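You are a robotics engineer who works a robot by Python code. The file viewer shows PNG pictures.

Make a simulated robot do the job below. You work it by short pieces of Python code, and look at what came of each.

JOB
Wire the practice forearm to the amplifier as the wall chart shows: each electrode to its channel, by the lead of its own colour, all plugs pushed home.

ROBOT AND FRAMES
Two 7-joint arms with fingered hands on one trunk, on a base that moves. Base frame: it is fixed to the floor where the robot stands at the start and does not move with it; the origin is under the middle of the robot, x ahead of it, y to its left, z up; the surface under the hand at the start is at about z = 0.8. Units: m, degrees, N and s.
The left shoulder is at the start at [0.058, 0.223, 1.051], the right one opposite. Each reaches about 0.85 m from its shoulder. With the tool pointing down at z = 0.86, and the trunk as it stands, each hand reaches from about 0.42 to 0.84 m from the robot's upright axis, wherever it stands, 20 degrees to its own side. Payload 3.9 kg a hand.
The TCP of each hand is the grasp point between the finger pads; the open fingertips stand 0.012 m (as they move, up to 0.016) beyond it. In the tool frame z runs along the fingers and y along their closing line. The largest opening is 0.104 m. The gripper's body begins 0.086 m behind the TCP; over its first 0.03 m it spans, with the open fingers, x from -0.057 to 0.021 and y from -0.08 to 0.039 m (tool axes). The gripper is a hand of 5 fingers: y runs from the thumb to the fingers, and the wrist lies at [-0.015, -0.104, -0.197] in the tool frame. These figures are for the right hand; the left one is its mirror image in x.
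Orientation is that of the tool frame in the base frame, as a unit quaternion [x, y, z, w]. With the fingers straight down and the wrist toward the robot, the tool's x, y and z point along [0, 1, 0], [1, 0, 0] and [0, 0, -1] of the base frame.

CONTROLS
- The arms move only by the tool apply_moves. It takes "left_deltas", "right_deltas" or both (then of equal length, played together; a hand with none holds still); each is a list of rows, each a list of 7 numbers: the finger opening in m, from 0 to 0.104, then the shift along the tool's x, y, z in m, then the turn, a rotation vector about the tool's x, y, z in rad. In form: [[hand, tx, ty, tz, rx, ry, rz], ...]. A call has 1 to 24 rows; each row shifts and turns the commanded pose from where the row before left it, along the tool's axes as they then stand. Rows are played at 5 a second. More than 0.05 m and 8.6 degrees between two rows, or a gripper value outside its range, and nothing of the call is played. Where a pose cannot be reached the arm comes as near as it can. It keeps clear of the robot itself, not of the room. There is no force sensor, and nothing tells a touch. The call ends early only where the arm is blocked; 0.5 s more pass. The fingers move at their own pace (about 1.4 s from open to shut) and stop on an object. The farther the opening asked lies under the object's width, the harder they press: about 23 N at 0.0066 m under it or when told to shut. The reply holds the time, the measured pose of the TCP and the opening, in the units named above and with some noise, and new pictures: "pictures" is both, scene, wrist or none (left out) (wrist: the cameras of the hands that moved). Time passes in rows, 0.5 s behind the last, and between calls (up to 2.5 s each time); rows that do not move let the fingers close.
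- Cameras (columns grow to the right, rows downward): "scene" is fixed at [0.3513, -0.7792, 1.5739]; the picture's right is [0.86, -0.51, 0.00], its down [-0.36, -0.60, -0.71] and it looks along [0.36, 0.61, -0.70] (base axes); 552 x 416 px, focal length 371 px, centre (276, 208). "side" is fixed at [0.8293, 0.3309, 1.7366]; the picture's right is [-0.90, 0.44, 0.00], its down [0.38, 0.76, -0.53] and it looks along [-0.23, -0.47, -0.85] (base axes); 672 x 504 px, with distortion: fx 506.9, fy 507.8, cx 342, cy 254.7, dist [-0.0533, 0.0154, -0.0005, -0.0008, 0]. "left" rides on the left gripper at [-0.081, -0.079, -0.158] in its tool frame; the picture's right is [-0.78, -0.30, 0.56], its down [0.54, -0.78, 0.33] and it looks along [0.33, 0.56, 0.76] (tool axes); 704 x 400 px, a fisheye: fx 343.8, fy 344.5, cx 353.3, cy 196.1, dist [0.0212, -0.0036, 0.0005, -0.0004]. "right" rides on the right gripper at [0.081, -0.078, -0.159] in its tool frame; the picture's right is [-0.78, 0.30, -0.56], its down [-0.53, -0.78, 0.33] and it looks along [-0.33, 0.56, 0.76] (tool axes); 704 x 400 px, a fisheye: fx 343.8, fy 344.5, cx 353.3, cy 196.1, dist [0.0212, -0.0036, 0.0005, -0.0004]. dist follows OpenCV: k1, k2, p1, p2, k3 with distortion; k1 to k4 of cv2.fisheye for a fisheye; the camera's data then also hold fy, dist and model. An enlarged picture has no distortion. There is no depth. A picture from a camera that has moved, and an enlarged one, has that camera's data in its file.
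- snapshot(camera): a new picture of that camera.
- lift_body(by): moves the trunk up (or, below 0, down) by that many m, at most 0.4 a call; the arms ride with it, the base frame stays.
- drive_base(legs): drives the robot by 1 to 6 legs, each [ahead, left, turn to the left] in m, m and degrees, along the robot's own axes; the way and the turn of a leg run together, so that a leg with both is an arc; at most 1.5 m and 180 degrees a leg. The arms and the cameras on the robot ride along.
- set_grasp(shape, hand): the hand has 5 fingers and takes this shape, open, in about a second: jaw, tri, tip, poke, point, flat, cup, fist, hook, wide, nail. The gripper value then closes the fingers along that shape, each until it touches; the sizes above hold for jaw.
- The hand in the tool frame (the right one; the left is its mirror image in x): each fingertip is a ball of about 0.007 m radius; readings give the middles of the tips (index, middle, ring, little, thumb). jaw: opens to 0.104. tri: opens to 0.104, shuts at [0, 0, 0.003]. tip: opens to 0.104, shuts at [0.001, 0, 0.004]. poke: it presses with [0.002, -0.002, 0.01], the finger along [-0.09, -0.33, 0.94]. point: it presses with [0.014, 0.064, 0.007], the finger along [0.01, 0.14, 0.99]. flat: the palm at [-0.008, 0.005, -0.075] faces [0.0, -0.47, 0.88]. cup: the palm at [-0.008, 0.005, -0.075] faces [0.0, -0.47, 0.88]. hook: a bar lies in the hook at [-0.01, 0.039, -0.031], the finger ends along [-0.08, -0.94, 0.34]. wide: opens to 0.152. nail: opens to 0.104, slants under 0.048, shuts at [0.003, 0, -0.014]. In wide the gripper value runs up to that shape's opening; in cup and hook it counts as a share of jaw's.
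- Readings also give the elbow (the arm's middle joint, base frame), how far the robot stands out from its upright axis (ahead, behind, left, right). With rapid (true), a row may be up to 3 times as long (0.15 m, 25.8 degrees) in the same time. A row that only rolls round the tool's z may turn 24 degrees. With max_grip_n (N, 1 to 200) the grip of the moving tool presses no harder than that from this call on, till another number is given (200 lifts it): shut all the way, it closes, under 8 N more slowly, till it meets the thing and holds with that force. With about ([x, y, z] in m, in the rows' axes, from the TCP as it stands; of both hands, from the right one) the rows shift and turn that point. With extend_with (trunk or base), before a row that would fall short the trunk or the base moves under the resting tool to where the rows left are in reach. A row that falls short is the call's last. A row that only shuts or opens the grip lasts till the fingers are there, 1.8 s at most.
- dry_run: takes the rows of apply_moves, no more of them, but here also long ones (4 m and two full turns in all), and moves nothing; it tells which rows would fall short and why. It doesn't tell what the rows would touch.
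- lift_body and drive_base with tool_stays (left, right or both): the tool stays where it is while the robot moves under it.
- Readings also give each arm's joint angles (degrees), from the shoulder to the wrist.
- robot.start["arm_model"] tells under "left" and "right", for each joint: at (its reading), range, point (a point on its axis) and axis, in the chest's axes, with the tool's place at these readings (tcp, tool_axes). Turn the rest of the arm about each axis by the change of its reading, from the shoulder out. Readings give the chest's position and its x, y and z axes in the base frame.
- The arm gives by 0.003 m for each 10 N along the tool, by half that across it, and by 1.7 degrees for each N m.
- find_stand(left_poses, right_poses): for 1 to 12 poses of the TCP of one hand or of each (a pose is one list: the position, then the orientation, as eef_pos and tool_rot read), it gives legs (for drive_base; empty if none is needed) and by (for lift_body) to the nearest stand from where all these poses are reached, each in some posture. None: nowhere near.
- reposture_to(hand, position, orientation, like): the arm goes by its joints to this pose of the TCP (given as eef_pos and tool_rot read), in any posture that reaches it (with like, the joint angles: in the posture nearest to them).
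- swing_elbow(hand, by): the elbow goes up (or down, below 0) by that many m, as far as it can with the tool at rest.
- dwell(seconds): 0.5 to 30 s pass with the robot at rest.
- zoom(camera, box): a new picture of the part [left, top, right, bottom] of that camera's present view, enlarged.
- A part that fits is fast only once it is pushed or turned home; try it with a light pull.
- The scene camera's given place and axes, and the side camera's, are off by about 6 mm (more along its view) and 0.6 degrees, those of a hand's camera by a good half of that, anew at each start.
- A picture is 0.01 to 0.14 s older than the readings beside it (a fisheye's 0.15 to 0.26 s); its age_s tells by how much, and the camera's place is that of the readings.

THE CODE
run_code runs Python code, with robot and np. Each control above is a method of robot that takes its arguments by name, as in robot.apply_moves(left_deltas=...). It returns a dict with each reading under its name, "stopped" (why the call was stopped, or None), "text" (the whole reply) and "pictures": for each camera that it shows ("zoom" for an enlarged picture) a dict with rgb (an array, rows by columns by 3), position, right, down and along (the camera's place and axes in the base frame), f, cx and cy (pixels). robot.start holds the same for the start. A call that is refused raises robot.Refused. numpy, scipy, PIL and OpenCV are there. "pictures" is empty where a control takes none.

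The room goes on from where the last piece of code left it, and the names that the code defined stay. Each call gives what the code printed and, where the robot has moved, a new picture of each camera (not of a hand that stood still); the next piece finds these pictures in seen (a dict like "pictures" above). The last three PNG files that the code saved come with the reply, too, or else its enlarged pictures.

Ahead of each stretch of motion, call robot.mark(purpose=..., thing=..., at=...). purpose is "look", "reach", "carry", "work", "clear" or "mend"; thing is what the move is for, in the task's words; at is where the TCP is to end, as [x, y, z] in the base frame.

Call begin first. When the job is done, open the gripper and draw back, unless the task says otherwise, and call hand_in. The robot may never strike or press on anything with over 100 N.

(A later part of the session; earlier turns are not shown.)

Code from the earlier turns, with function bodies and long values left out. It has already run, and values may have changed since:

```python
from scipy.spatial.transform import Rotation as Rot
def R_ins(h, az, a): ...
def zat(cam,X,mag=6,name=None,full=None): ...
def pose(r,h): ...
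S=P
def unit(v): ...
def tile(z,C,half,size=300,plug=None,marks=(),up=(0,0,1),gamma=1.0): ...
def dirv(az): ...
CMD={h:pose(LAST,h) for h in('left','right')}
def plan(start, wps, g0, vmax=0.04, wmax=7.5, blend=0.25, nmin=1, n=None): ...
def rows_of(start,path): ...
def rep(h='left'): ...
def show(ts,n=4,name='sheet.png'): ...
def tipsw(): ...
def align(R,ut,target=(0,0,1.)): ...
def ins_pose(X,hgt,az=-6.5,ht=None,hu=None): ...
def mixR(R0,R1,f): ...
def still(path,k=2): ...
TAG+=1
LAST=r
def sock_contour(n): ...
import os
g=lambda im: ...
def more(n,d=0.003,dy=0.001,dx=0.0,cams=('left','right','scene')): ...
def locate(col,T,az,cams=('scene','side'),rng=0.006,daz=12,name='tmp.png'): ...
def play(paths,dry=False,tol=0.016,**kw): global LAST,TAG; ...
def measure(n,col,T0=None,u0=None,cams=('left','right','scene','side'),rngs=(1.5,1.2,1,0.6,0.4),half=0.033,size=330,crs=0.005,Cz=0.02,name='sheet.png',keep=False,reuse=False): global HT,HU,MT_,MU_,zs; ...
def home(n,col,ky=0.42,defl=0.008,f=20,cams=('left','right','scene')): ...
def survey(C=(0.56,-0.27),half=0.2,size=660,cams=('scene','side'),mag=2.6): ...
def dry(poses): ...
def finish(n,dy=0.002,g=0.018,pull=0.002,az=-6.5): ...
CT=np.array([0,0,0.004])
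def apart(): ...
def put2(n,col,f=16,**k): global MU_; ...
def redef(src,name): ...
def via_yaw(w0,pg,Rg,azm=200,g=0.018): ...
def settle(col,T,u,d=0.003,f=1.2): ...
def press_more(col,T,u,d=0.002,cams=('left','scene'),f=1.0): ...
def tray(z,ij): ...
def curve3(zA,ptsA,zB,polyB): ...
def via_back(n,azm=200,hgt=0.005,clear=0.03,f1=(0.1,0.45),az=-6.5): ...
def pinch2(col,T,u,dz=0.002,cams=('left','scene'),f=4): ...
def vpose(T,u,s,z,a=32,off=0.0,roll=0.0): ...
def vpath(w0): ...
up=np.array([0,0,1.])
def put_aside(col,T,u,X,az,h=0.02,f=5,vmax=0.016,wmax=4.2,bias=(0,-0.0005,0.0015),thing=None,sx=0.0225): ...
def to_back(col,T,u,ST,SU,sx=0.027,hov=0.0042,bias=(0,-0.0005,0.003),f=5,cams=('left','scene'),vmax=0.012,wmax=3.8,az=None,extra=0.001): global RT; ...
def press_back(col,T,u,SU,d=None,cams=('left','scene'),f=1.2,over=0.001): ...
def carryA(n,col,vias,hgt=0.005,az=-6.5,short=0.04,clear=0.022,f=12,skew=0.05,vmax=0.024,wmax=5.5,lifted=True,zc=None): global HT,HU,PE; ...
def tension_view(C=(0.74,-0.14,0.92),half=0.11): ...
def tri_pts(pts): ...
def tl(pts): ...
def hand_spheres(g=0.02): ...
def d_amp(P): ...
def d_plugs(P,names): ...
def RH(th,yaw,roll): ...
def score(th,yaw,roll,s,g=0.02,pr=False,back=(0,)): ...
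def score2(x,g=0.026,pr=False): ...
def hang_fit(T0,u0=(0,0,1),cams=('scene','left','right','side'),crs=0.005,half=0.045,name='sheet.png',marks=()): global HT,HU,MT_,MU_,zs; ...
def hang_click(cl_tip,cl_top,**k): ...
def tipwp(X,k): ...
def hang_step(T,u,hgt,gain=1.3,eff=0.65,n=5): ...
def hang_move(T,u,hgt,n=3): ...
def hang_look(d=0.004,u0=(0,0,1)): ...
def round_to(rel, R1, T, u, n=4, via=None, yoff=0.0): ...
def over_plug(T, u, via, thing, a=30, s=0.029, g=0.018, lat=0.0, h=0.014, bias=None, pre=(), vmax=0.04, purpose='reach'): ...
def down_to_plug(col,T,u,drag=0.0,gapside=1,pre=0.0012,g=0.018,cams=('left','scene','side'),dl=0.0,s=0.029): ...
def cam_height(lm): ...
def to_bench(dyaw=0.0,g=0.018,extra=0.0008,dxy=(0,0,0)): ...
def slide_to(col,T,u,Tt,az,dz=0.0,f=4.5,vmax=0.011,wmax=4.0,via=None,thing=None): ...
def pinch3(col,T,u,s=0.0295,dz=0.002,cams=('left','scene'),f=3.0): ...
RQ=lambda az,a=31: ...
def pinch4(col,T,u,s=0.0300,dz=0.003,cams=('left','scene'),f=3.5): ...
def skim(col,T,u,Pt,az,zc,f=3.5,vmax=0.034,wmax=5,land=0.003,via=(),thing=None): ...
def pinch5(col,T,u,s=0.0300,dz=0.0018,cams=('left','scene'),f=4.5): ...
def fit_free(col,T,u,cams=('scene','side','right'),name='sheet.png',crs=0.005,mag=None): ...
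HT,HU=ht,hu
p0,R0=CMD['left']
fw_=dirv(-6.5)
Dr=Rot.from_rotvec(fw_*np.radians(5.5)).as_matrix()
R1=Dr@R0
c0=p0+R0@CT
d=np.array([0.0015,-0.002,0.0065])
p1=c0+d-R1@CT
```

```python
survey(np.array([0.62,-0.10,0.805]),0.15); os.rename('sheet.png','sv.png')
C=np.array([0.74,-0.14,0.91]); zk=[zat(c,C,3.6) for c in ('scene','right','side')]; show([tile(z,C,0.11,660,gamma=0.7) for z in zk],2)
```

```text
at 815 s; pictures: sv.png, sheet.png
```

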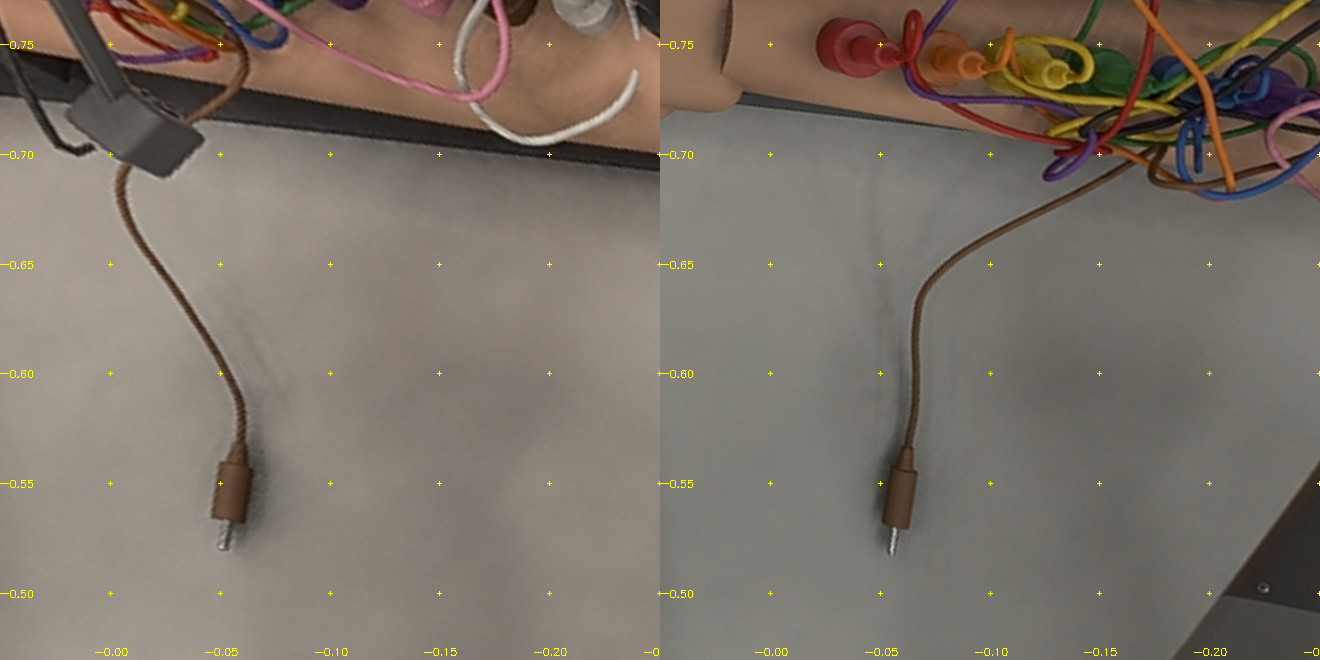

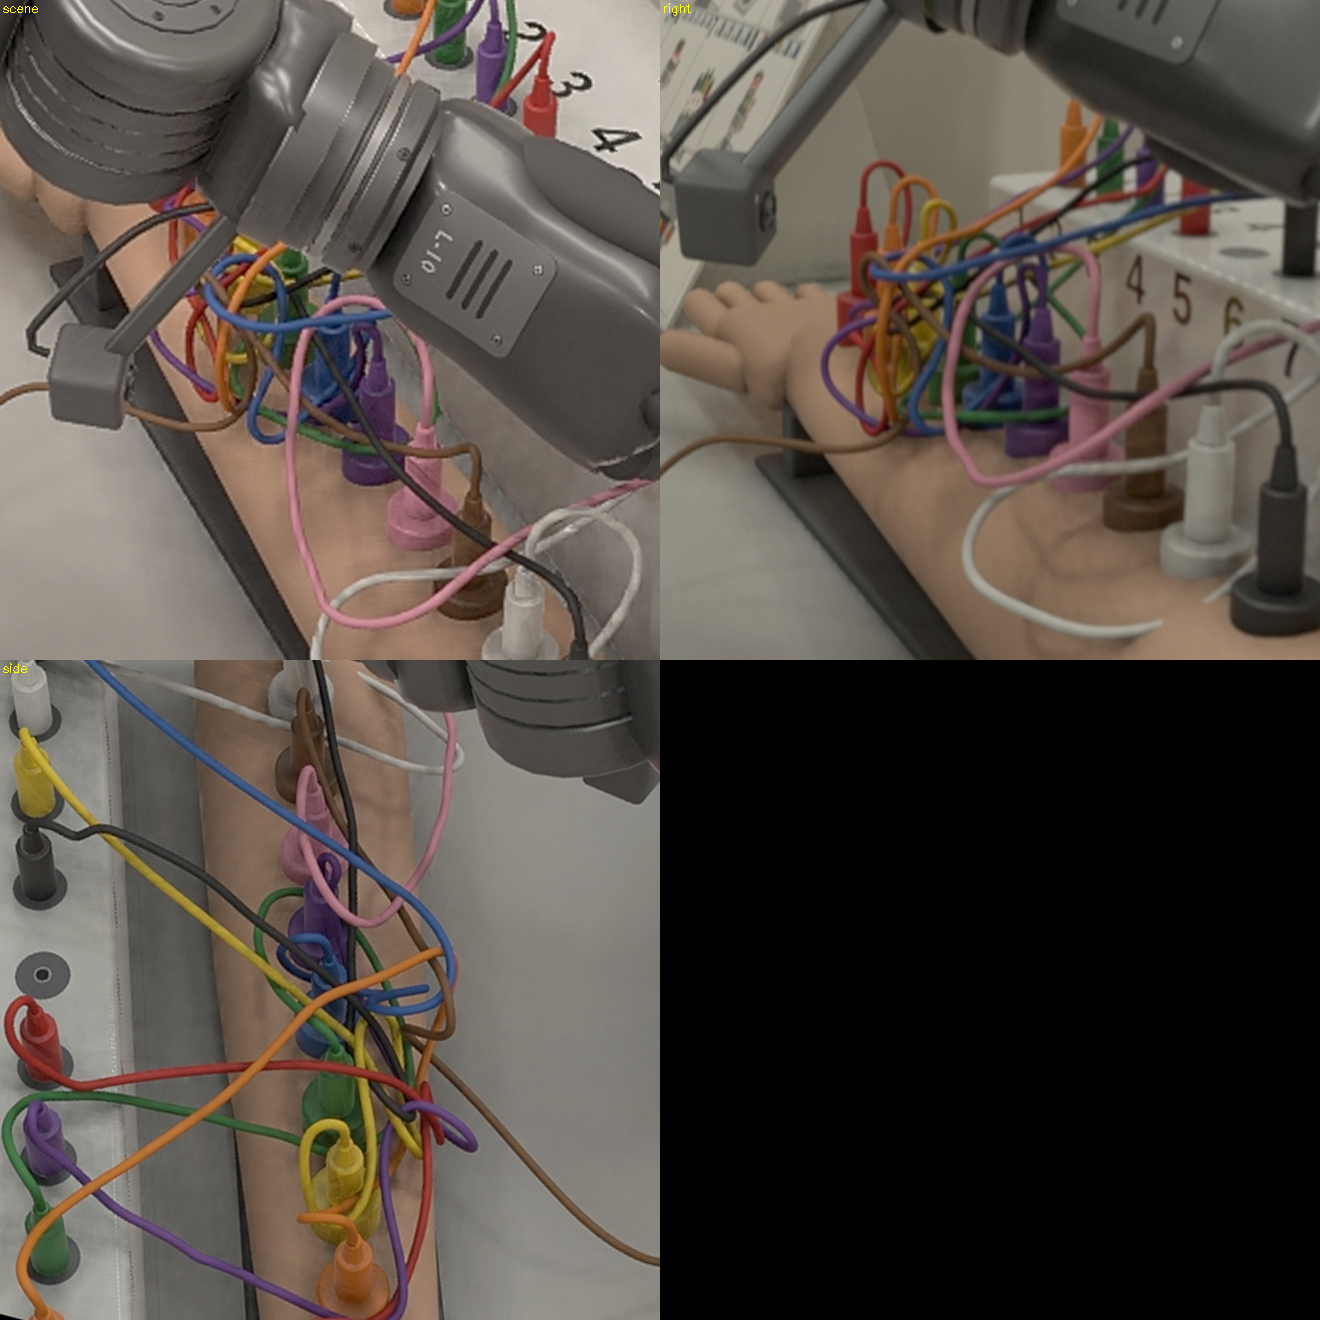

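```python
BT,BU=locate('brown',np.array([0.518,-0.054]),171,cams=('scene','side'),rng=0.006,daz=12,name='tmp.png'); os.remove('tmp.png')
p0,R0=CMD['left']; Rg=RQ(171); pg=np.r_[(BT+BU*0.03)[:2],0.811]
ok=dry([((0.78,-0.283,0.98),R0),((0.70,-0.245,1.0),mixR(R0,Rg,0.1)),((0.585,-0.12,0.94),mixR(R0,Rg,0.65)),(pg+up*0.03,Rg),(pg,Rg)])
if ok:
    w0=finish(9,dy=0.0025)
    over_plug(BT,BU,[(w0[0],w0[1]),((0.70,-0.245,1.0),0.1),((0.585,-0.12,0.94),0.65)],'brown plug',a=30,bias=(0.0005,-0.001,0.0005),s=0.030)
    show([tile(zat(c,S[k],6),S[k]+[0,0,0.012],0.024,330,gamma=0.7) for c,k in (('right',9),('right',10),('right',8),('right',7),('scene',9),('scene',10),('scene',8),('scene',7))],4)
```

```text
lying brown tip [ 0.5184 -0.0537  0.8053] az 170.7 score 1.67 [[14, 9, 9, 3], [13, 6, 9, 4]] [0.1, 0.1]
every row is in reach

left t 817.0 p [ 0.8158 -0.2846  0.9597] err mm [-0.  -1.2  1.3] deg [ 0.48 -0.55  0.13] gap 0.0182 q [ 100   19 -122   68   11   -5   30] elbow [0.48 0.05 1.19]
DRY 18 every row is in reach
left fingertips at the last pose, as now bent (base frame): [[0.547, -0.073, 0.802], [0.581, -0.061, 0.844], [0.6, -0.061, 0.842], [0.613, -0.062, 0.843], [0.554, -0.04, 0.804]]
left t 823.2 p [ 0.5508 -0.0572  0.8248] err mm [ 1.1  1.4 -0.2] deg [ 0.43 -0.49  0.07] gap 0.0191 q [ 62  41 -65  69 109 -93 -55] elbow [0.41 0.17 1.03]
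tips [0.8202 0.8238] lateral [ 14.4 -19.2] along [30.4 31.1]
at 823 s; pictures: scene, left, side, sheet.png
```

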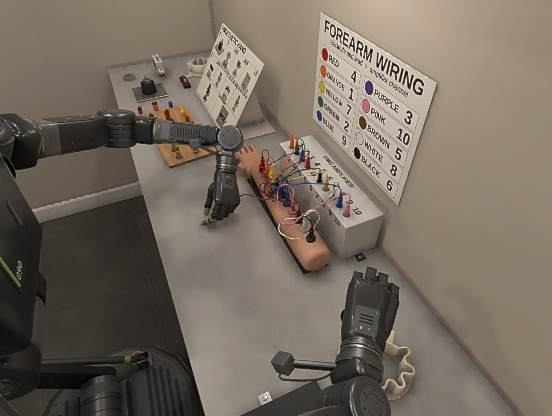

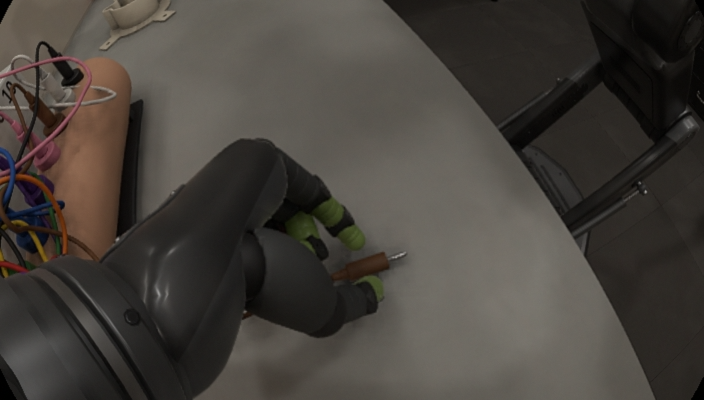

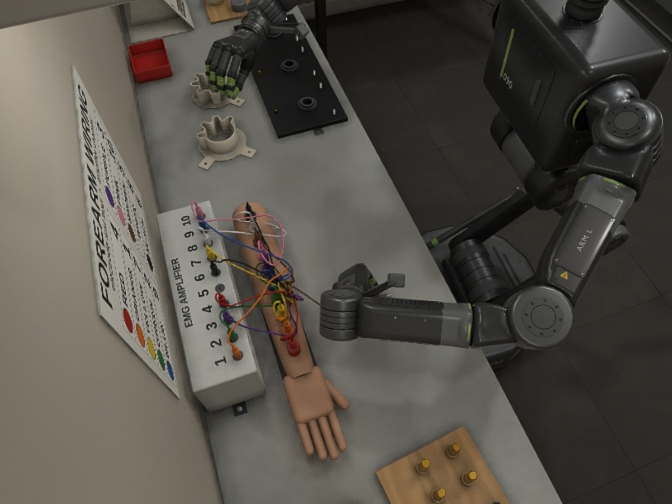

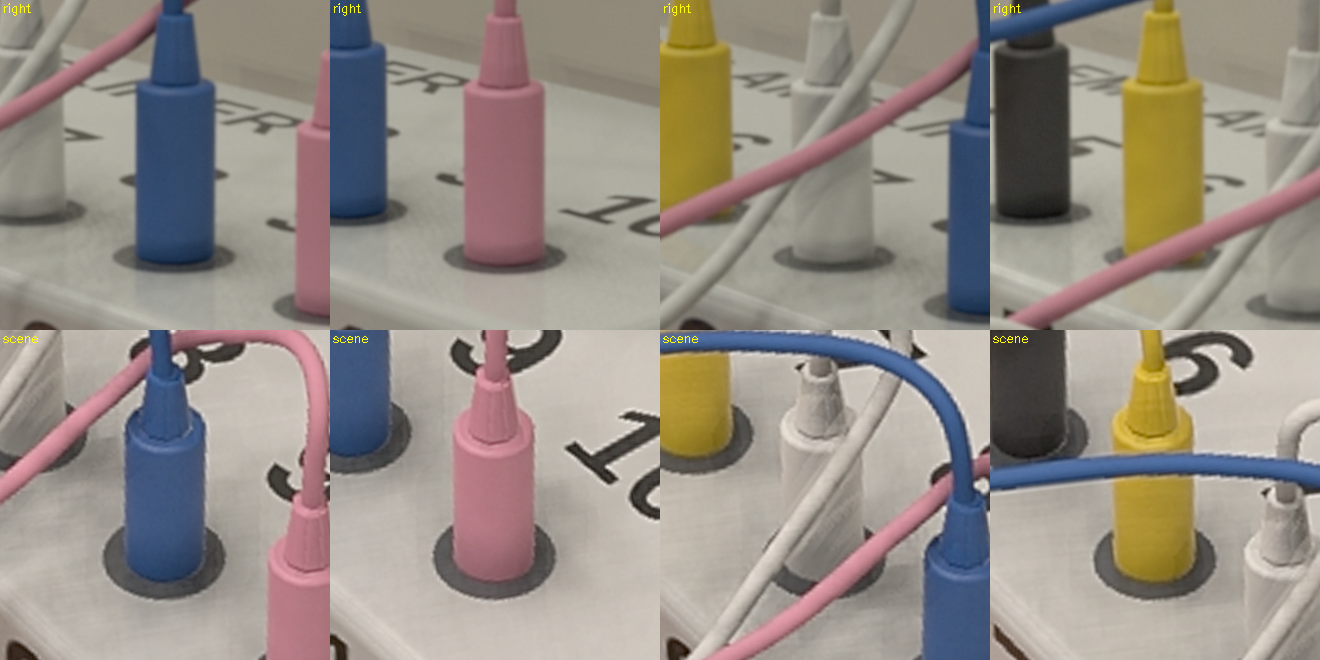

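```python
print(CT)
C=S['red']+[-0.01,0,0.02]; t1=[tile(zat(c,C,5),C,0.06,440,gamma=0.7) for c in ('scene','right','side')]
C=np.array([0.64,-0.08,0.85]); t2=[tile(zat(c,C,3.6),C,0.12,440,gamma=0.7) for c in ('scene','right','side')]
show(t1+t2,3)
```

```text
[0.    0.    0.004]
at 823 s; pictures: sheet.png
```

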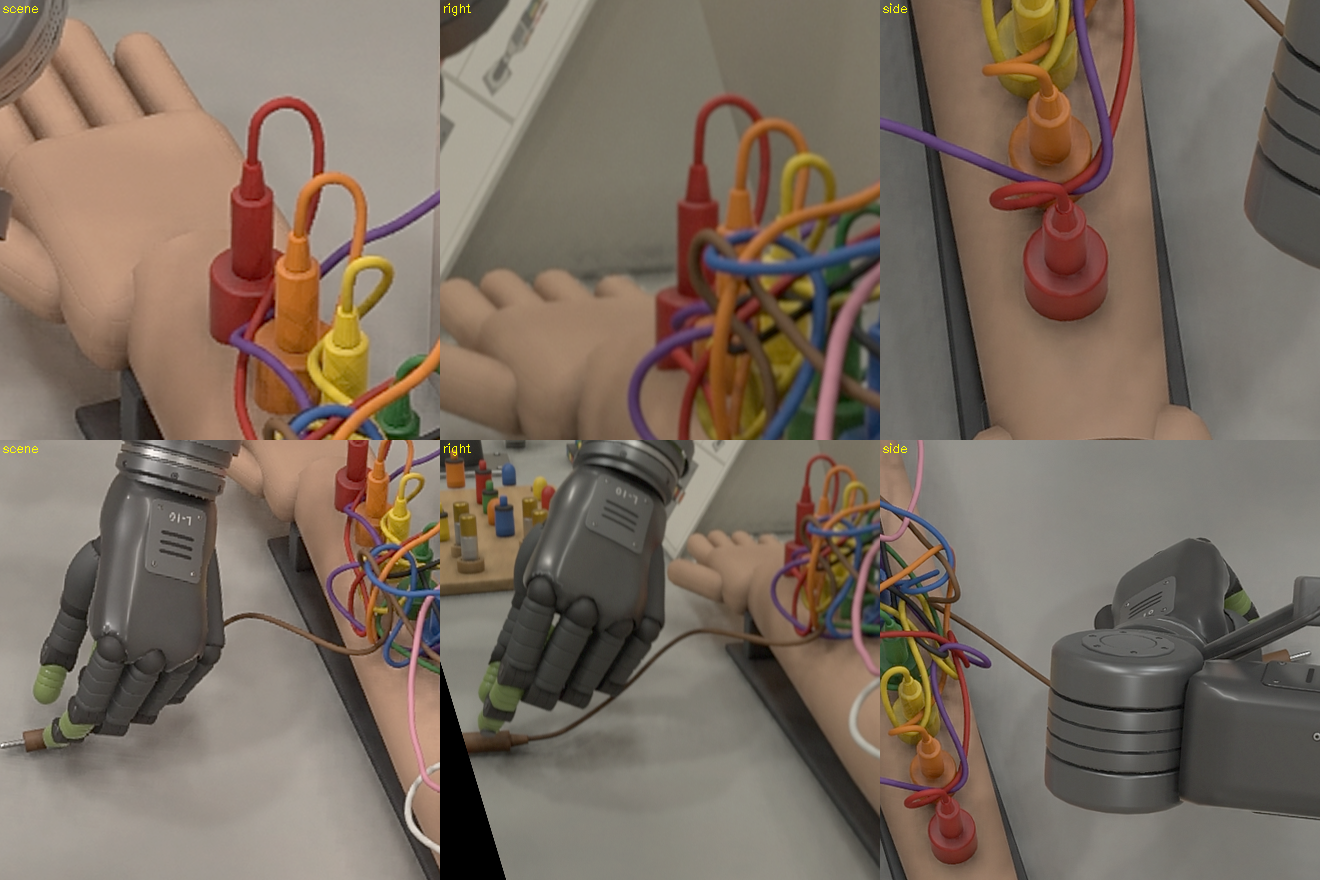

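```python
BT,BU=down_to_plug('brown',BT,BU,cams=('left','scene','right'),pre=0.0008,s=0.0305)
os.rename('sheet.png','d.png')
BT,BU=pinch5('brown',BT,BU,s=0.0305,dz=0.002)
```

```text
left t 824.2 p [ 0.5509 -0.0593  0.8129] err mm [1.8 1.6 1.5] deg [ 0.26 -0.47 -0.12] gap 0.0193 q [ 62  40 -67  68 110 -92 -56] elbow [0.42 0.17 1.03]
[-0.0002, 0.0157, 0.0038] [-0.0002, -0.0173, 0.0025] [0.8088 0.8118]
lying brown tip [ 0.5186 -0.0538  0.8053] az 171.4 score 1.58 [[24, 7, 12, 2], [9, 9, 9, 3], [0, 0, 0, 0]] [1.5, 0.1, 0.1]
lateral [ 15.6 -17.2] along [30.5 31.6] 
left t 825.9 p [ 0.5501 -0.0601  0.8123] err mm [1.6 1.  2.9] deg [ 0.33 -0.37  0.11] gap 0.012 q [ 62  40 -67  68 110 -92 -57] elbow [0.42 0.17 1.03]
[-0.0014, 0.0105, 0.0032] [-0.0003, -0.0123, 0.003]
[[9, 7, 11, 2], [8, 6, 9, 1]] T [ 0.5183 -0.0517  0.8054] az 168.1 pinch at 30.5 off [1.7 0.1 2.9] apart 22.8 z [0.8096 0.8106]
at 826 s; pictures: scene, left, side, d.png, sheet.png
```

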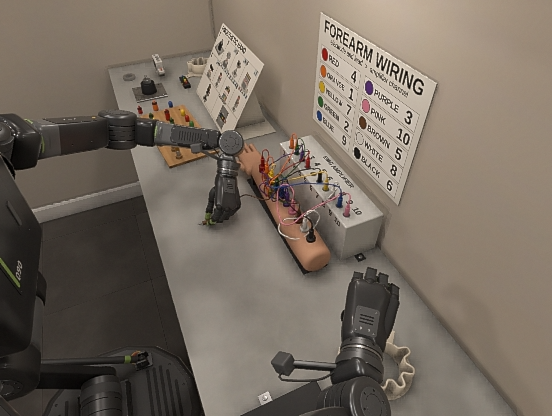

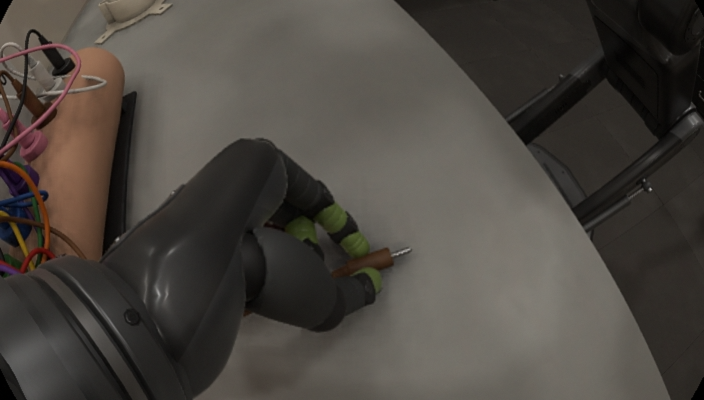

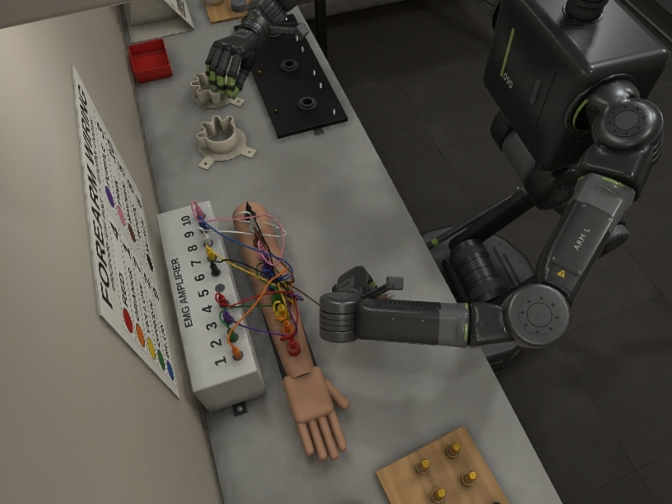

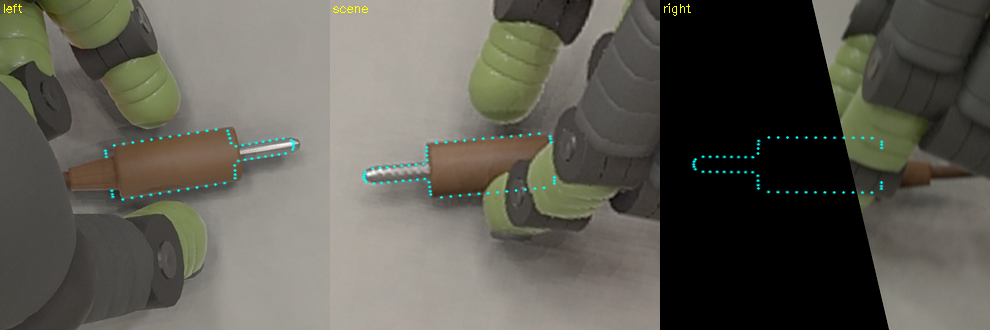

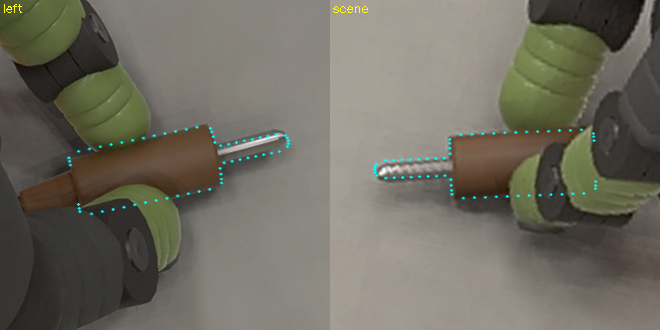

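```python
p0,R0=CMD['left']; fw_=dirv(-6.5); lf_=dirv(83.5)
hu=unit([HU[0],0.04,HU[2]]); cF=np.array([-0.0008,-0.0008,0.0032]); print(HU,np.degrees(np.arctan2(-HU[2],HU[0])))
R1=align(R_ins('left',-6.5,np.degrees(np.arctan2(-hu[2],hu[0]))),hu,unit(up+fw_*np.tan(np.radians(3.5))))
Ff=S['red']+up*0.0235-fw_*0.0108; pf=Ff-R1@cF; b0=np.array([0.0,0.0,0.001]); pa=pf-fw_*0.012-b0
pl=p0+up*0.0055
wps=[((0.575,-0.047,0.868),mixR(R0,R1,0.42)),(pa-fw_*0.06+up*0.014,mixR(R0,R1,0.93)),(pa-fw_*0.016+up*0.002,R1),(pa,R1)]
pth=[(p0+up*0.0016,R0,0.0),(pl,R0,0.0)]+plan((pl,R0),wps,0.0,vmax=0.028,wmax=7.2,blend=0.5)
print(len(pth)); r=play({'left':pth+[(pf,R1,0.0)]},dry=True)
if r['text'].startswith('every row'):
    robot.mark(purpose='carry',thing='brown plug to the red electrode plug, to seat the pinch',at=list(map(float,pa)))
    r=robot.apply_moves(left_deltas=rows_of(CMD['left'],pth),max_grip_n=4.2); LAST=r; TAG+=1; CMD['left']=(pa,R1)
    pm,Rm=pose(LAST,'left'); e=pm-pa; ap=apart()
    if r['stopped'] or np.linalg.norm(e)>0.007 or ap<0.0185: print('halt',r['stopped'],e,ap); print(r['text'][:600])
    else:
        b=0.75*e+0.25*b0; pe=pf-b; ps=pe-fw_*0.012
        robot.mark(purpose='work',thing='brown plug: seat the pinch against the red plug',at=list(map(float,pe)))
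        r=robot.apply_moves(left_deltas=rows_of(CMD['left'],[(ps+fw_*d,R1,0.0) for d in (0.004,0.007,0.009,0.0105,0.012,0.012)]),max_grip_n=1.4); LAST=r; TAG+=1; CMD['left']=(pe,R1)
        print('first e',(e*1000).round(1),'apart %.1f'%(ap*1000))
    rep('left'); print(LAST['left_fingertips'][0],LAST['left_fingertips'][4],'apart %.1f'%(apart()*1000))
    HU=hu; HT=cF-hu*0.0305
    T,u=measure('red','brown',crs=0.003,half=0.036,Cz=0.018)
```

```text
[ 0.867   0.0426 -0.4965] 29.795260265322504
18
DRY 19 every row is in reach
left fingertips at the last pose, as now bent (base frame): [[0.744, -0.016, 0.915], [0.702, 0.003, 0.954], [0.705, 0.005, 0.973], [0.707, 0.007, 0.984], [0.747, 0.005, 0.915]]
first e [0.8 1.5 0.4] apart 22.0
left t 831.8 p [ 0.7405 -0.0064  0.9161] err mm [-1.2  1.3  0.6] deg [ 0.22 -0.27 -0.28] gap 0.0076 q [  47   61  -49   92  102  -28 -103] elbow [0.33 0.27 1.04]
[-0.0008, 0.011, 0.0042] [-0.0012, -0.0117, 0.0032] apart 22.7
L [ 0.1  0.9 -2. ] 0.27 0.27 NO | R [ 1.5 -1.4 -2.3] 0.17 0.13 NO | 
inliers [[12, 16, 9, 5], [1, 8, 2, 0], [2, 9, 1, 0], [0, 0, 0, 1]] voff [0.19, 0.12, 0.01, 0.01]
in hand lean 26.8 skew -0.5 pinch at 30.7 out -0.3 | TIP-HOLE mm [-16.83   2.18  -6.45] tilt deg [6.4 1.7] tool-CMD [-3.   1.9  0.9]
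at 832 s; pictures: scene, left, side, sheet.png
```

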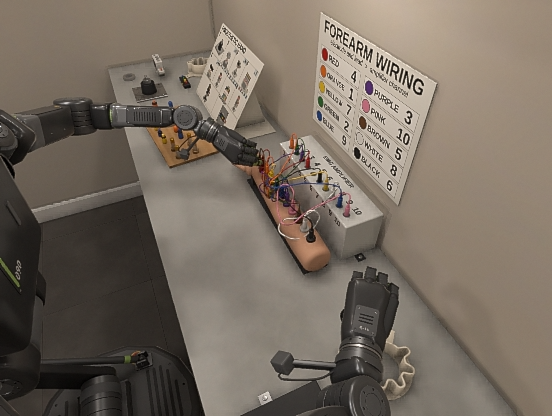

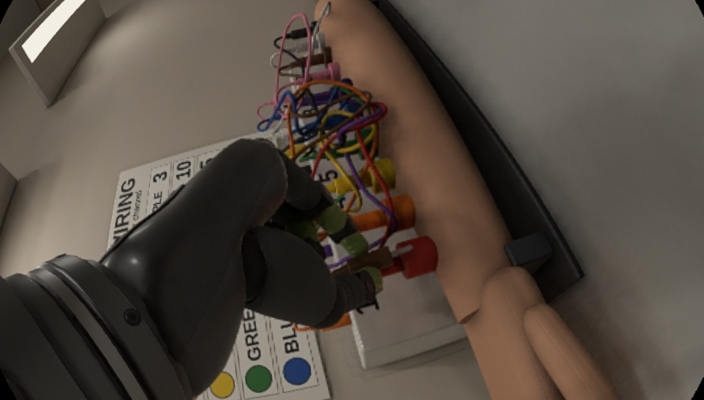

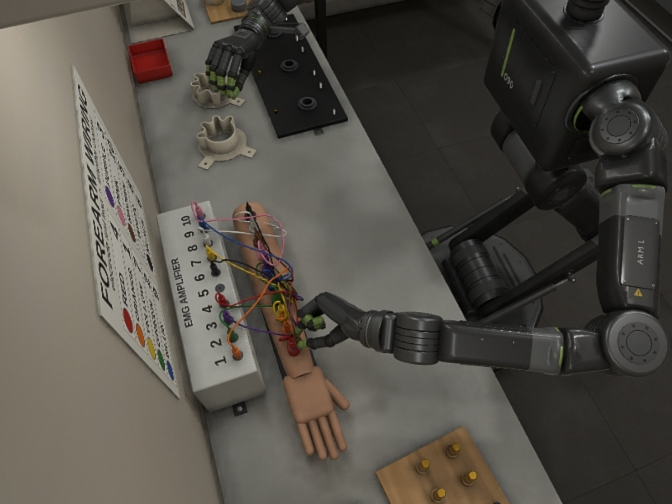

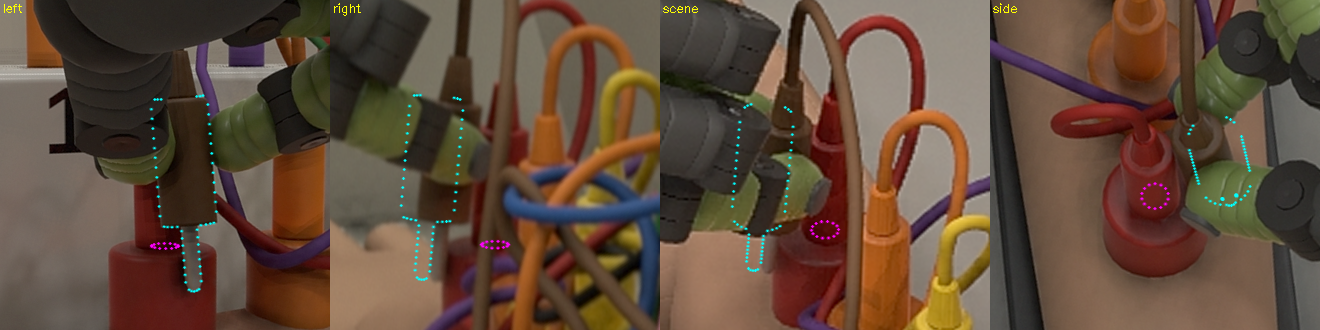

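```python
u0=unit(up+fw_*0.075); T0=S['red']+up*0.0235-fw_*0.0118+lf_*0.0005-u0*0.0305
T,u=measure('red','brown',T0=T0,u0=u0,crs=0,half=0.028,size=560,Cz=0.02,rngs=(1,0.6,0.4),keep=True)
print((tipsw()-S['red']).round(4), ((T+u*0.0305-S['red'])*1000).round(1))
```

```text
L [ 0.8  1.8 -1. ] 0.30 0.28 NO | R [ 1.5 -1.4 -2.3] 0.18 0.14 NO | 
inliers [[11, 12, 10, 5], [5, 16, 13, 4], [0, 14, 2, 3], [9, 1, 3, 0]] voff [0.29, 0.35, 0.02, 0.02]
in hand lean 26.4 skew -0.0 pinch at 31.1 out 2.7 | TIP-HOLE mm [-14.1    1.1   -7.18] tilt deg [6.7 1.2] tool-CMD [-2.9  2.2  0.8]
[[-0.0131 -0.0104  0.0234]
 [-0.0115  0.0123  0.0228]] [-10.5   1.8  23.1]
at 832 s; pictures: sheet.png
```

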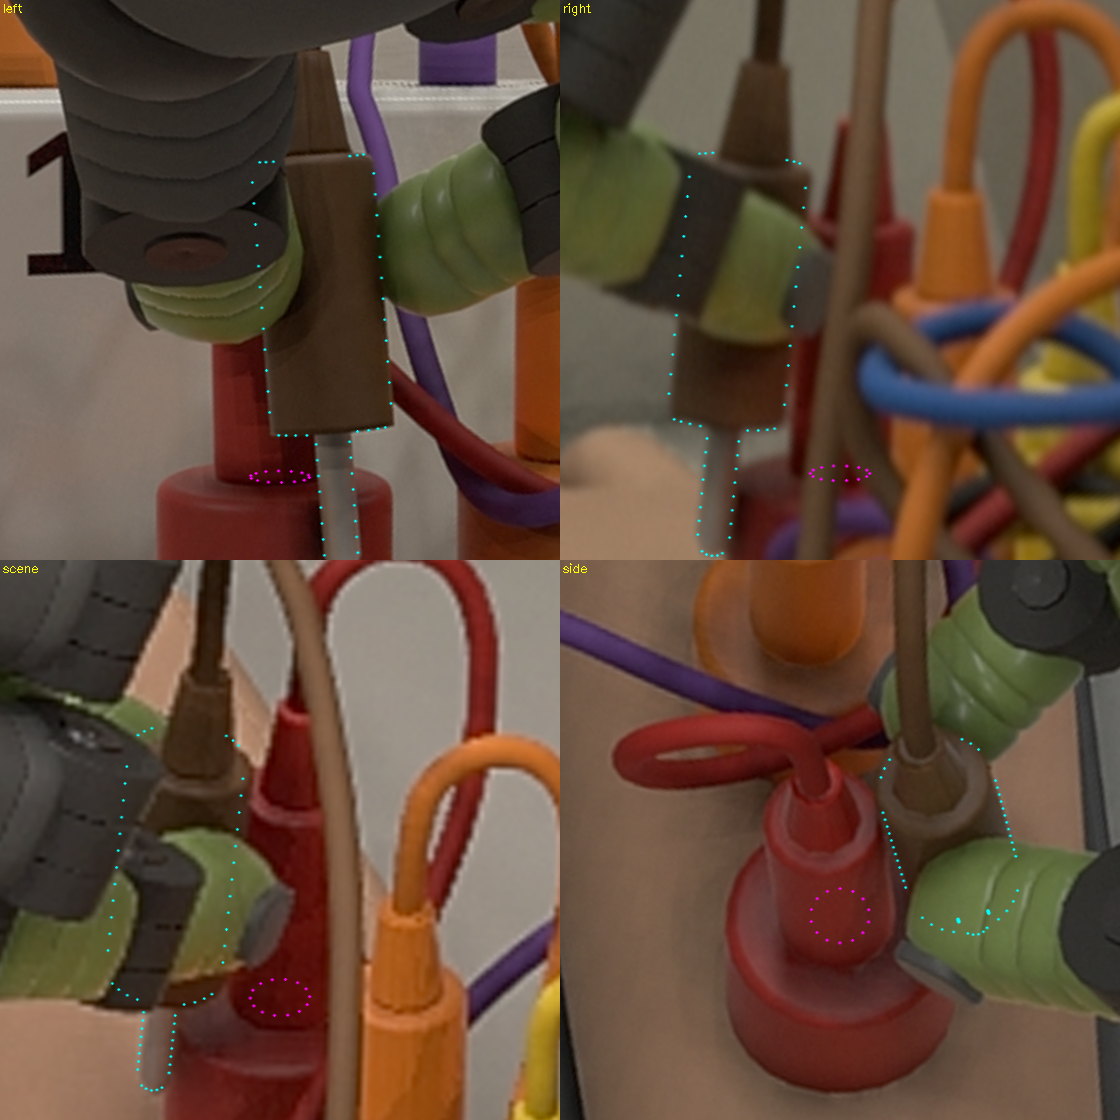

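```python
p0,R0=CMD['left']
play({'left':[(p0+fw_*d,R0,0.0) for d in (0.0012,0.002,0.002)]},max_grip_n=1.2); print(LAST['left_fingertips'][0],LAST['left_fingertips'][4],'apart %.1f'%(apart()*1000))
T,u=measure('red','brown',T0=T,u0=u,crs=0,half=0.028,Cz=0.02,rngs=(1,0.6,0.4),name='in.png')
print((tipsw()-S['red']).round(4), ((T+u*0.0305-S['red'])*1000).round(1))
C=S[5]+[-0.06,0.02,0.01]; z3=[zat(c,C,3.8) for c in ('scene','side','right')]; show([tile(z,C,0.1,660,gamma=0.7,marks=[sock_contour(5)[0][28:56:2]]) for z in z3],2)
```

```text
left t 832.8 p [ 0.7443 -0.0078  0.917 ] err mm [0.6 0.1 1.5] deg [ 0.22 -0.27 -0.28] gap 0.0076 q [  47   60  -49   91  102  -29 -103] elbow [0.34 0.27 1.04]
[-0.0008, 0.011, 0.0042] [0.0, -0.0131, 0.0028] apart 24.2
L [ 0.4  1.1 -1. ] 0.27 0.26 NO | R [ 1.4 -1.3 -2.2] 0.21 0.16 NO | 
inliers [[17, 12, 13, 4], [5, 15, 11, 4], [2, 15, 3, 1], [14, 8, 3, 3]] voff [0.61, 0.51, 0.04, 0.06]
in hand lean 26.4 skew 0.3 pinch at 31.1 out -1.1 | TIP-HOLE mm [-14.12   0.47  -7.24] tilt deg [6.8 0.9] tool-CMD [-1.2  1.2  0.3]
[[-0.0093 -0.0118  0.0243]
 [-0.0072  0.0123  0.0249]] [-10.5   1.   23. ]
at 833 s; pictures: scene, left, side, in.png, sheet.png
```

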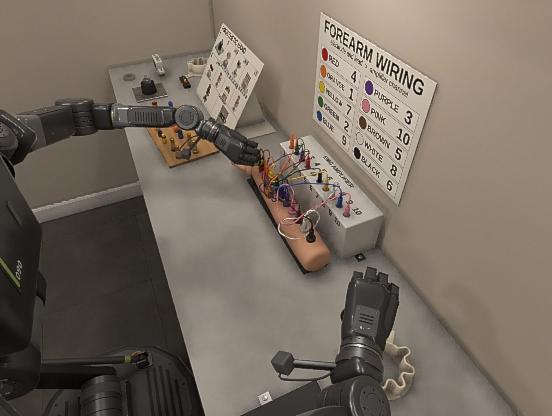

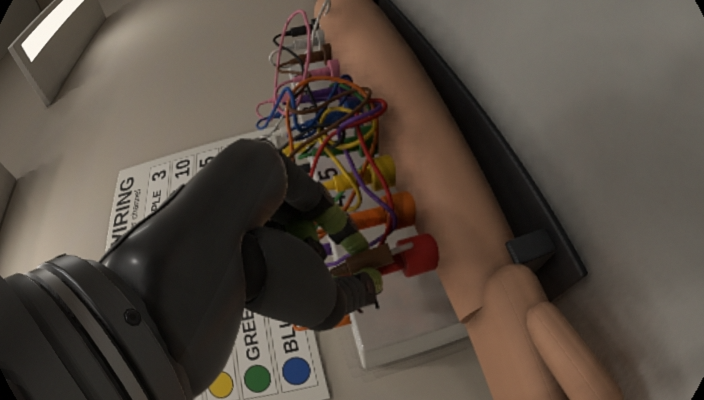

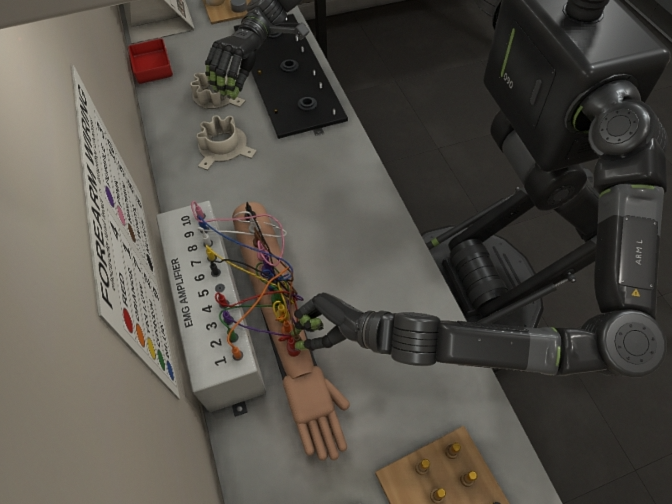

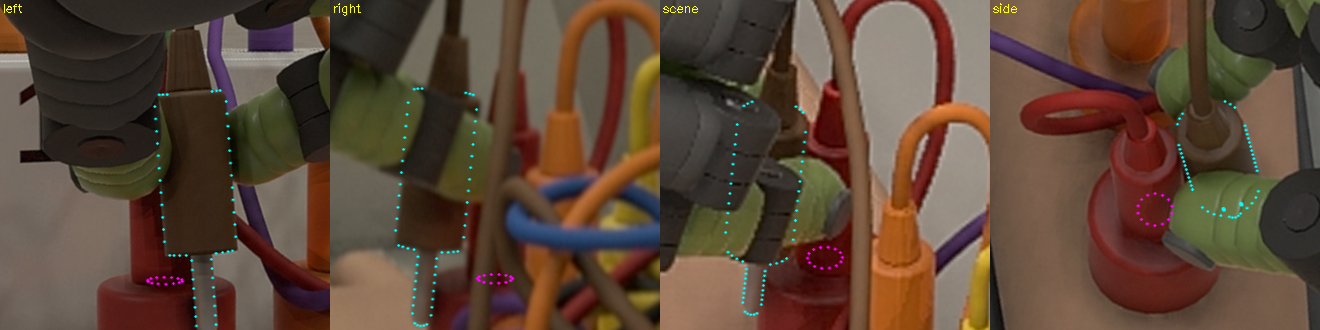

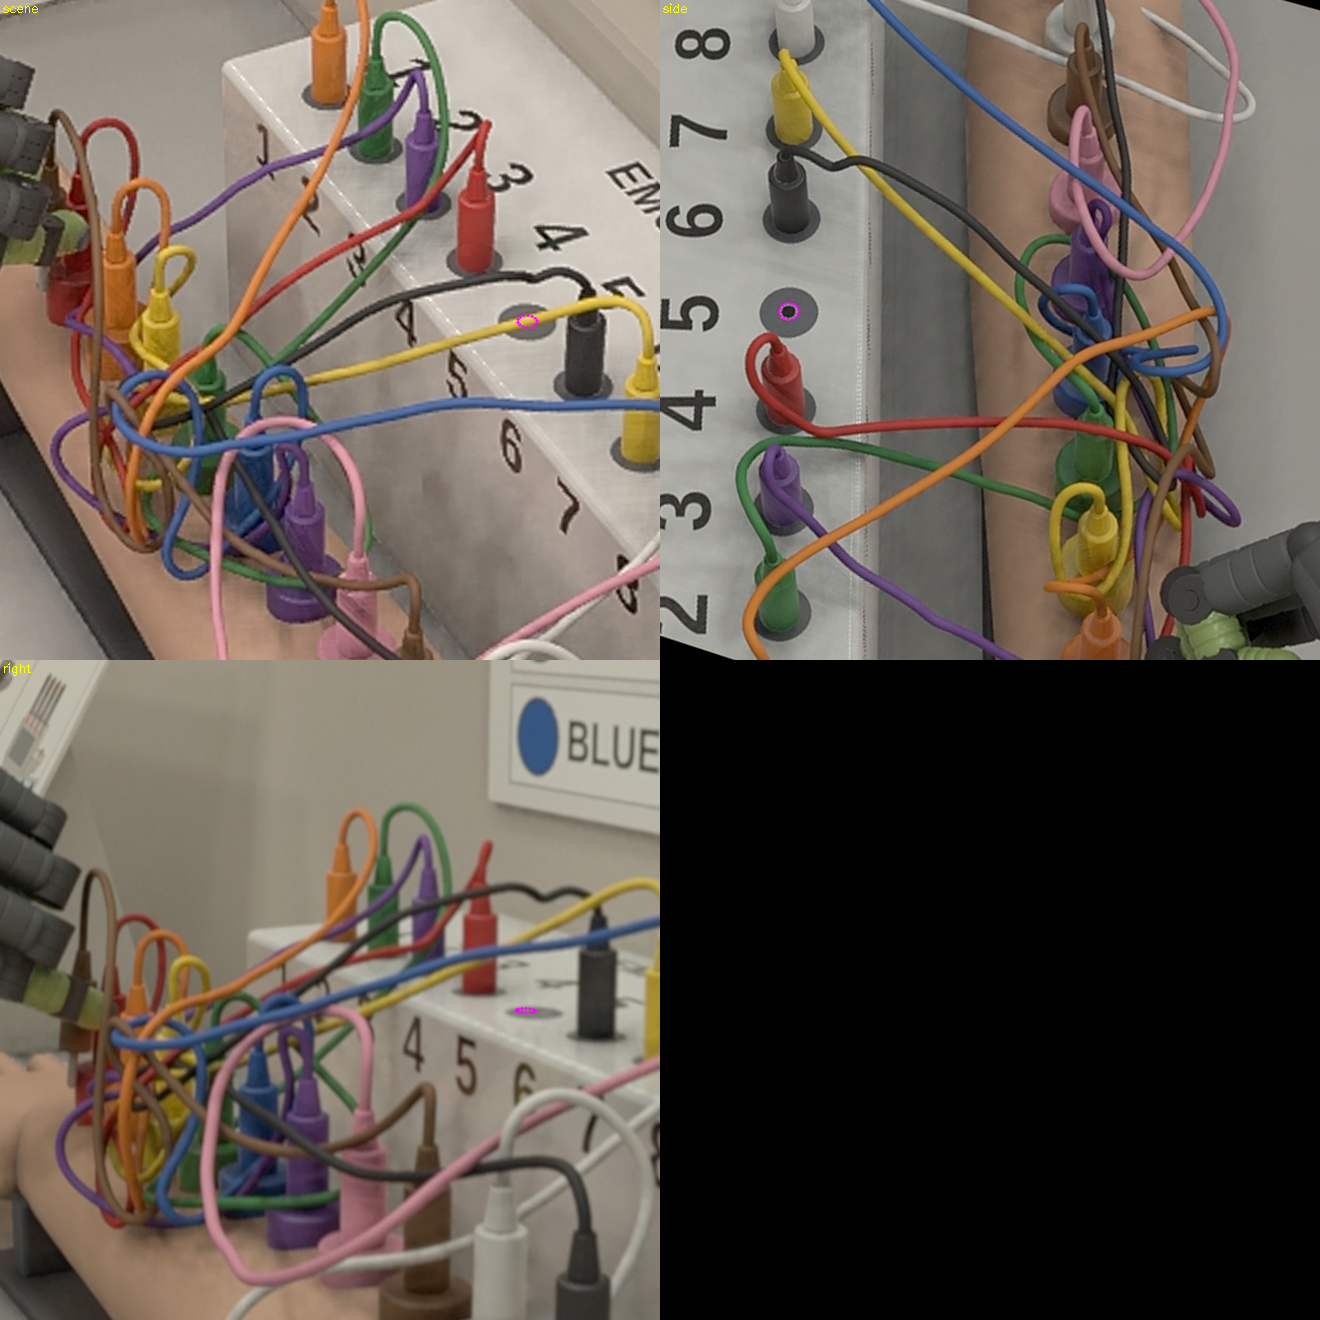

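```python
p0,R0=CMD['left']; s=(CT-HT)@HU; c=HT+HU*s; c[1]=-0.0005; hu=unit([HU[0],0.04,HU[2]]); ht=c-hu*s
p1,R1=ins_pose(S[5],0.0055,ht=ht,hu=hu); p1=p1+[0.0005,-0.0003,-0.001]; pb=p0-fw_*0.004+up*0.002
pth=[(p0-fw_*0.0008,R0,0.0),(p0-fw_*0.002,R0,0.0),(pb,R0,0.0)]+still(plan((pb,R0),[((0.722,-0.012,0.985),mixR(R0,R1,0.5)),((0.748,-0.085,1.008),R1),(p1-fw_*0.032+[0,0.003,0.028],R1),(p1-fw_*0.008+up*0.008,R1),(p1,R1)],0.0,vmax=0.024,wmax=5.5,blend=0.5),2)
robot.mark(purpose='carry',thing='brown plug to channel 5',at=list(map(float,p1)))
r=play({'left':pth},max_grip_n=11,hold=True); HT,HU=ht,hu; print(len(pth),r['left_fingertips'][0],r['left_fingertips'][4])
T,u=measure(5,'brown',crs=0.004,half=0.033,name='in.png')
C=np.array([0.77,-0.14,0.93])
show([tile(zat(c,C,3.2),C,0.12,660,gamma=0.8) for c in ('scene','right')],2)
```

```text
left t 836.6 p [ 0.8314 -0.1546  0.9674] err mm [ 0.2 -1.   1.9] deg [ 0.2  -0.48 -0.17] gap 0.0068 q [ 63  36 -56  75  79 -28 -89] elbow [0.43 0.15 1.03]
19 [-0.0004, 0.0107, 0.0035] [0.0011, -0.0117, 0.0029]
L [1.3 1.7 1.6] 0.44 0.42 NO | R [-1.1  1.5  2.3] 0.22 0.22 NO | 
inliers [[17, 16, 9, 3], [0, 8, 1, 3], [7, 3, 3, 0], [1, 5, 1, 0]] voff [1.04, 0.32, 0.05, 0.01]
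in hand lean 28.1 skew 5.6 pinch at 31.2 out 1.4 | TIP-HOLE mm [3.   1.51 7.65] tilt deg [-2.6 -3.1] tool-CMD [-1.2  2.   3.2]
at 837 s; pictures: scene, left, side, in.png, sheet.png
```

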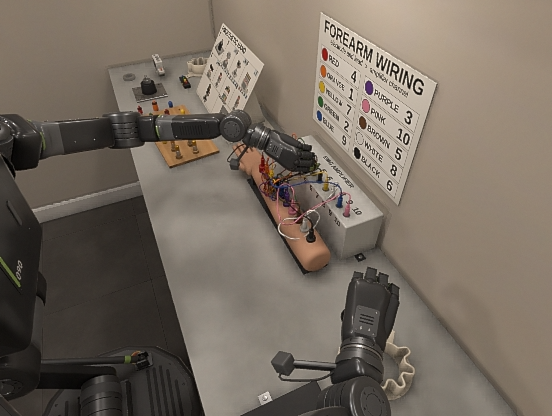

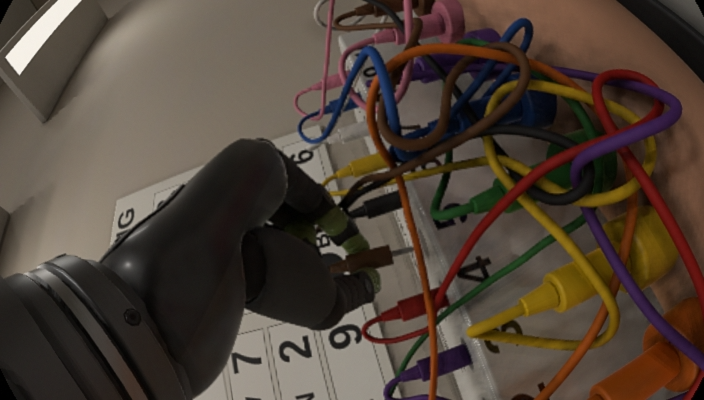

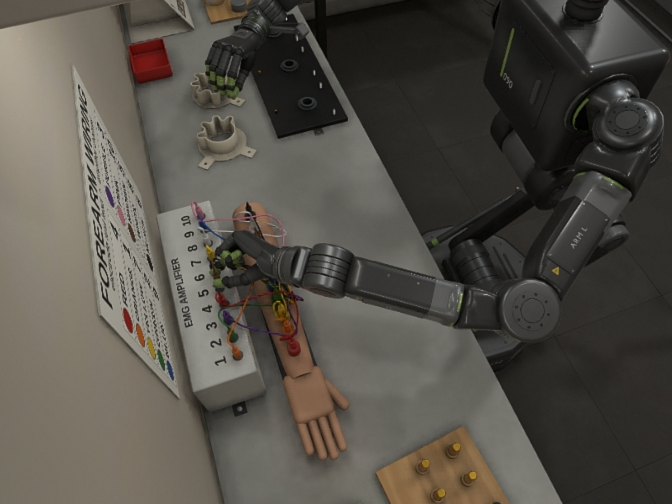

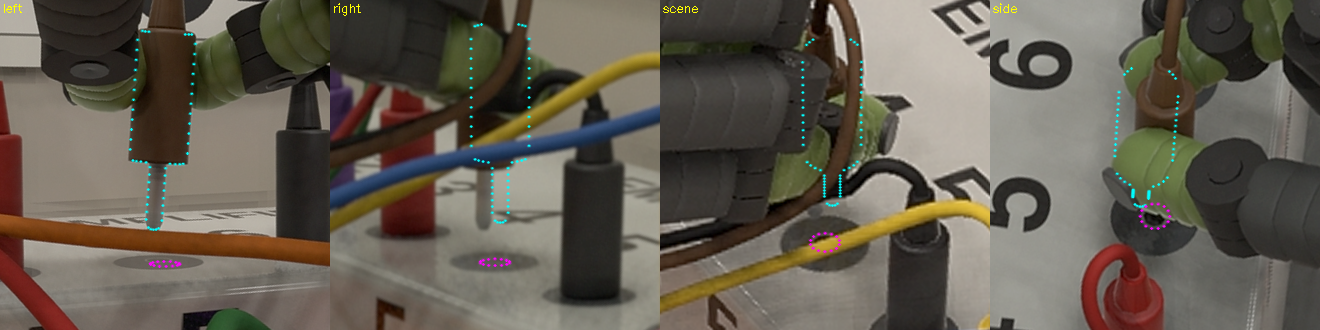

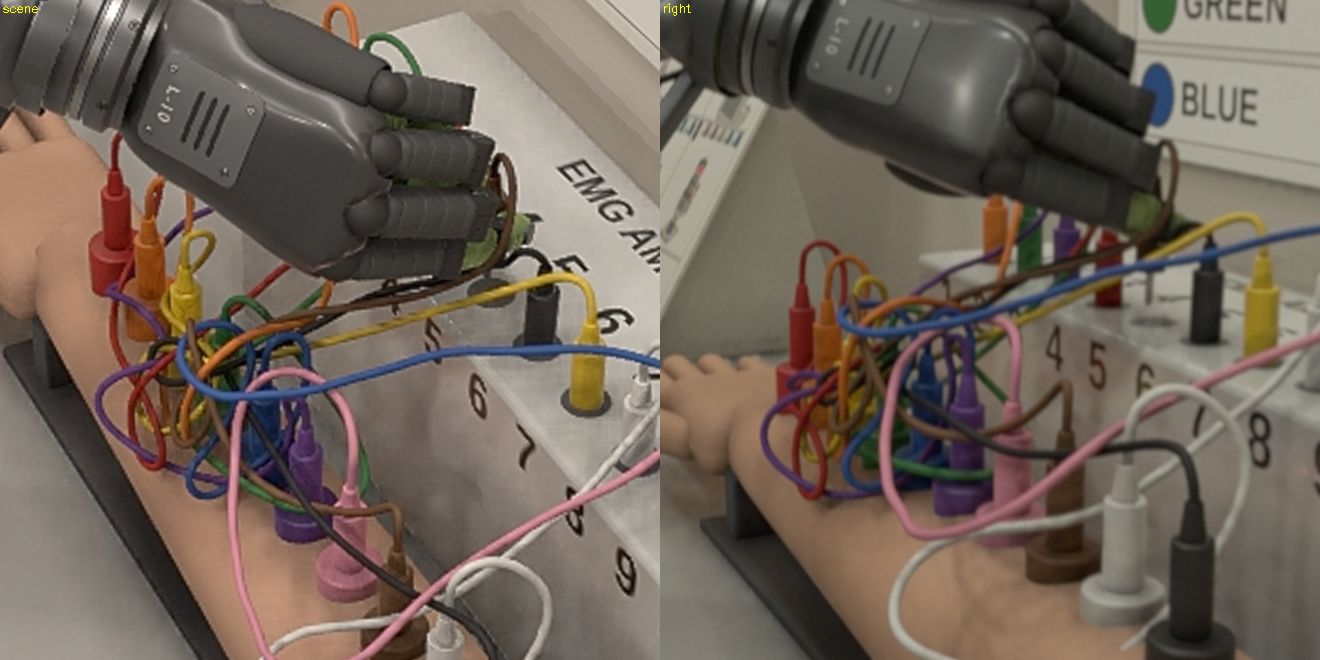

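```python
T,u=measure(5,'brown',T0=S[5]+[-0.0015,0.0015,0.0066],u0=unit([-0.005,-0.07,1]),crs=0,half=0.028,size=560,Cz=0.02,rngs=(1,0.6,0.4))
```

```text
L [1.3 1.7 1.6] 0.43 0.42 NO | R [-1.1  1.6  2.3] 0.23 0.22 NO | 
inliers [[1, 8, 9, 0], [4, 15, 8, 5], [0, 7, 4, 4], [14, 3, 7, 1]] voff [0.63, 0.73, 0.06, 0.04]
in hand lean 27.0 skew 6.0 pinch at 31.5 out -1.9 | TIP-HOLE mm [-1.16  2.08  5.67] tilt deg [-1.6 -3.7] tool-CMD [-1.5  1.8  1.7]
at 837 s; pictures: sheet.png
```

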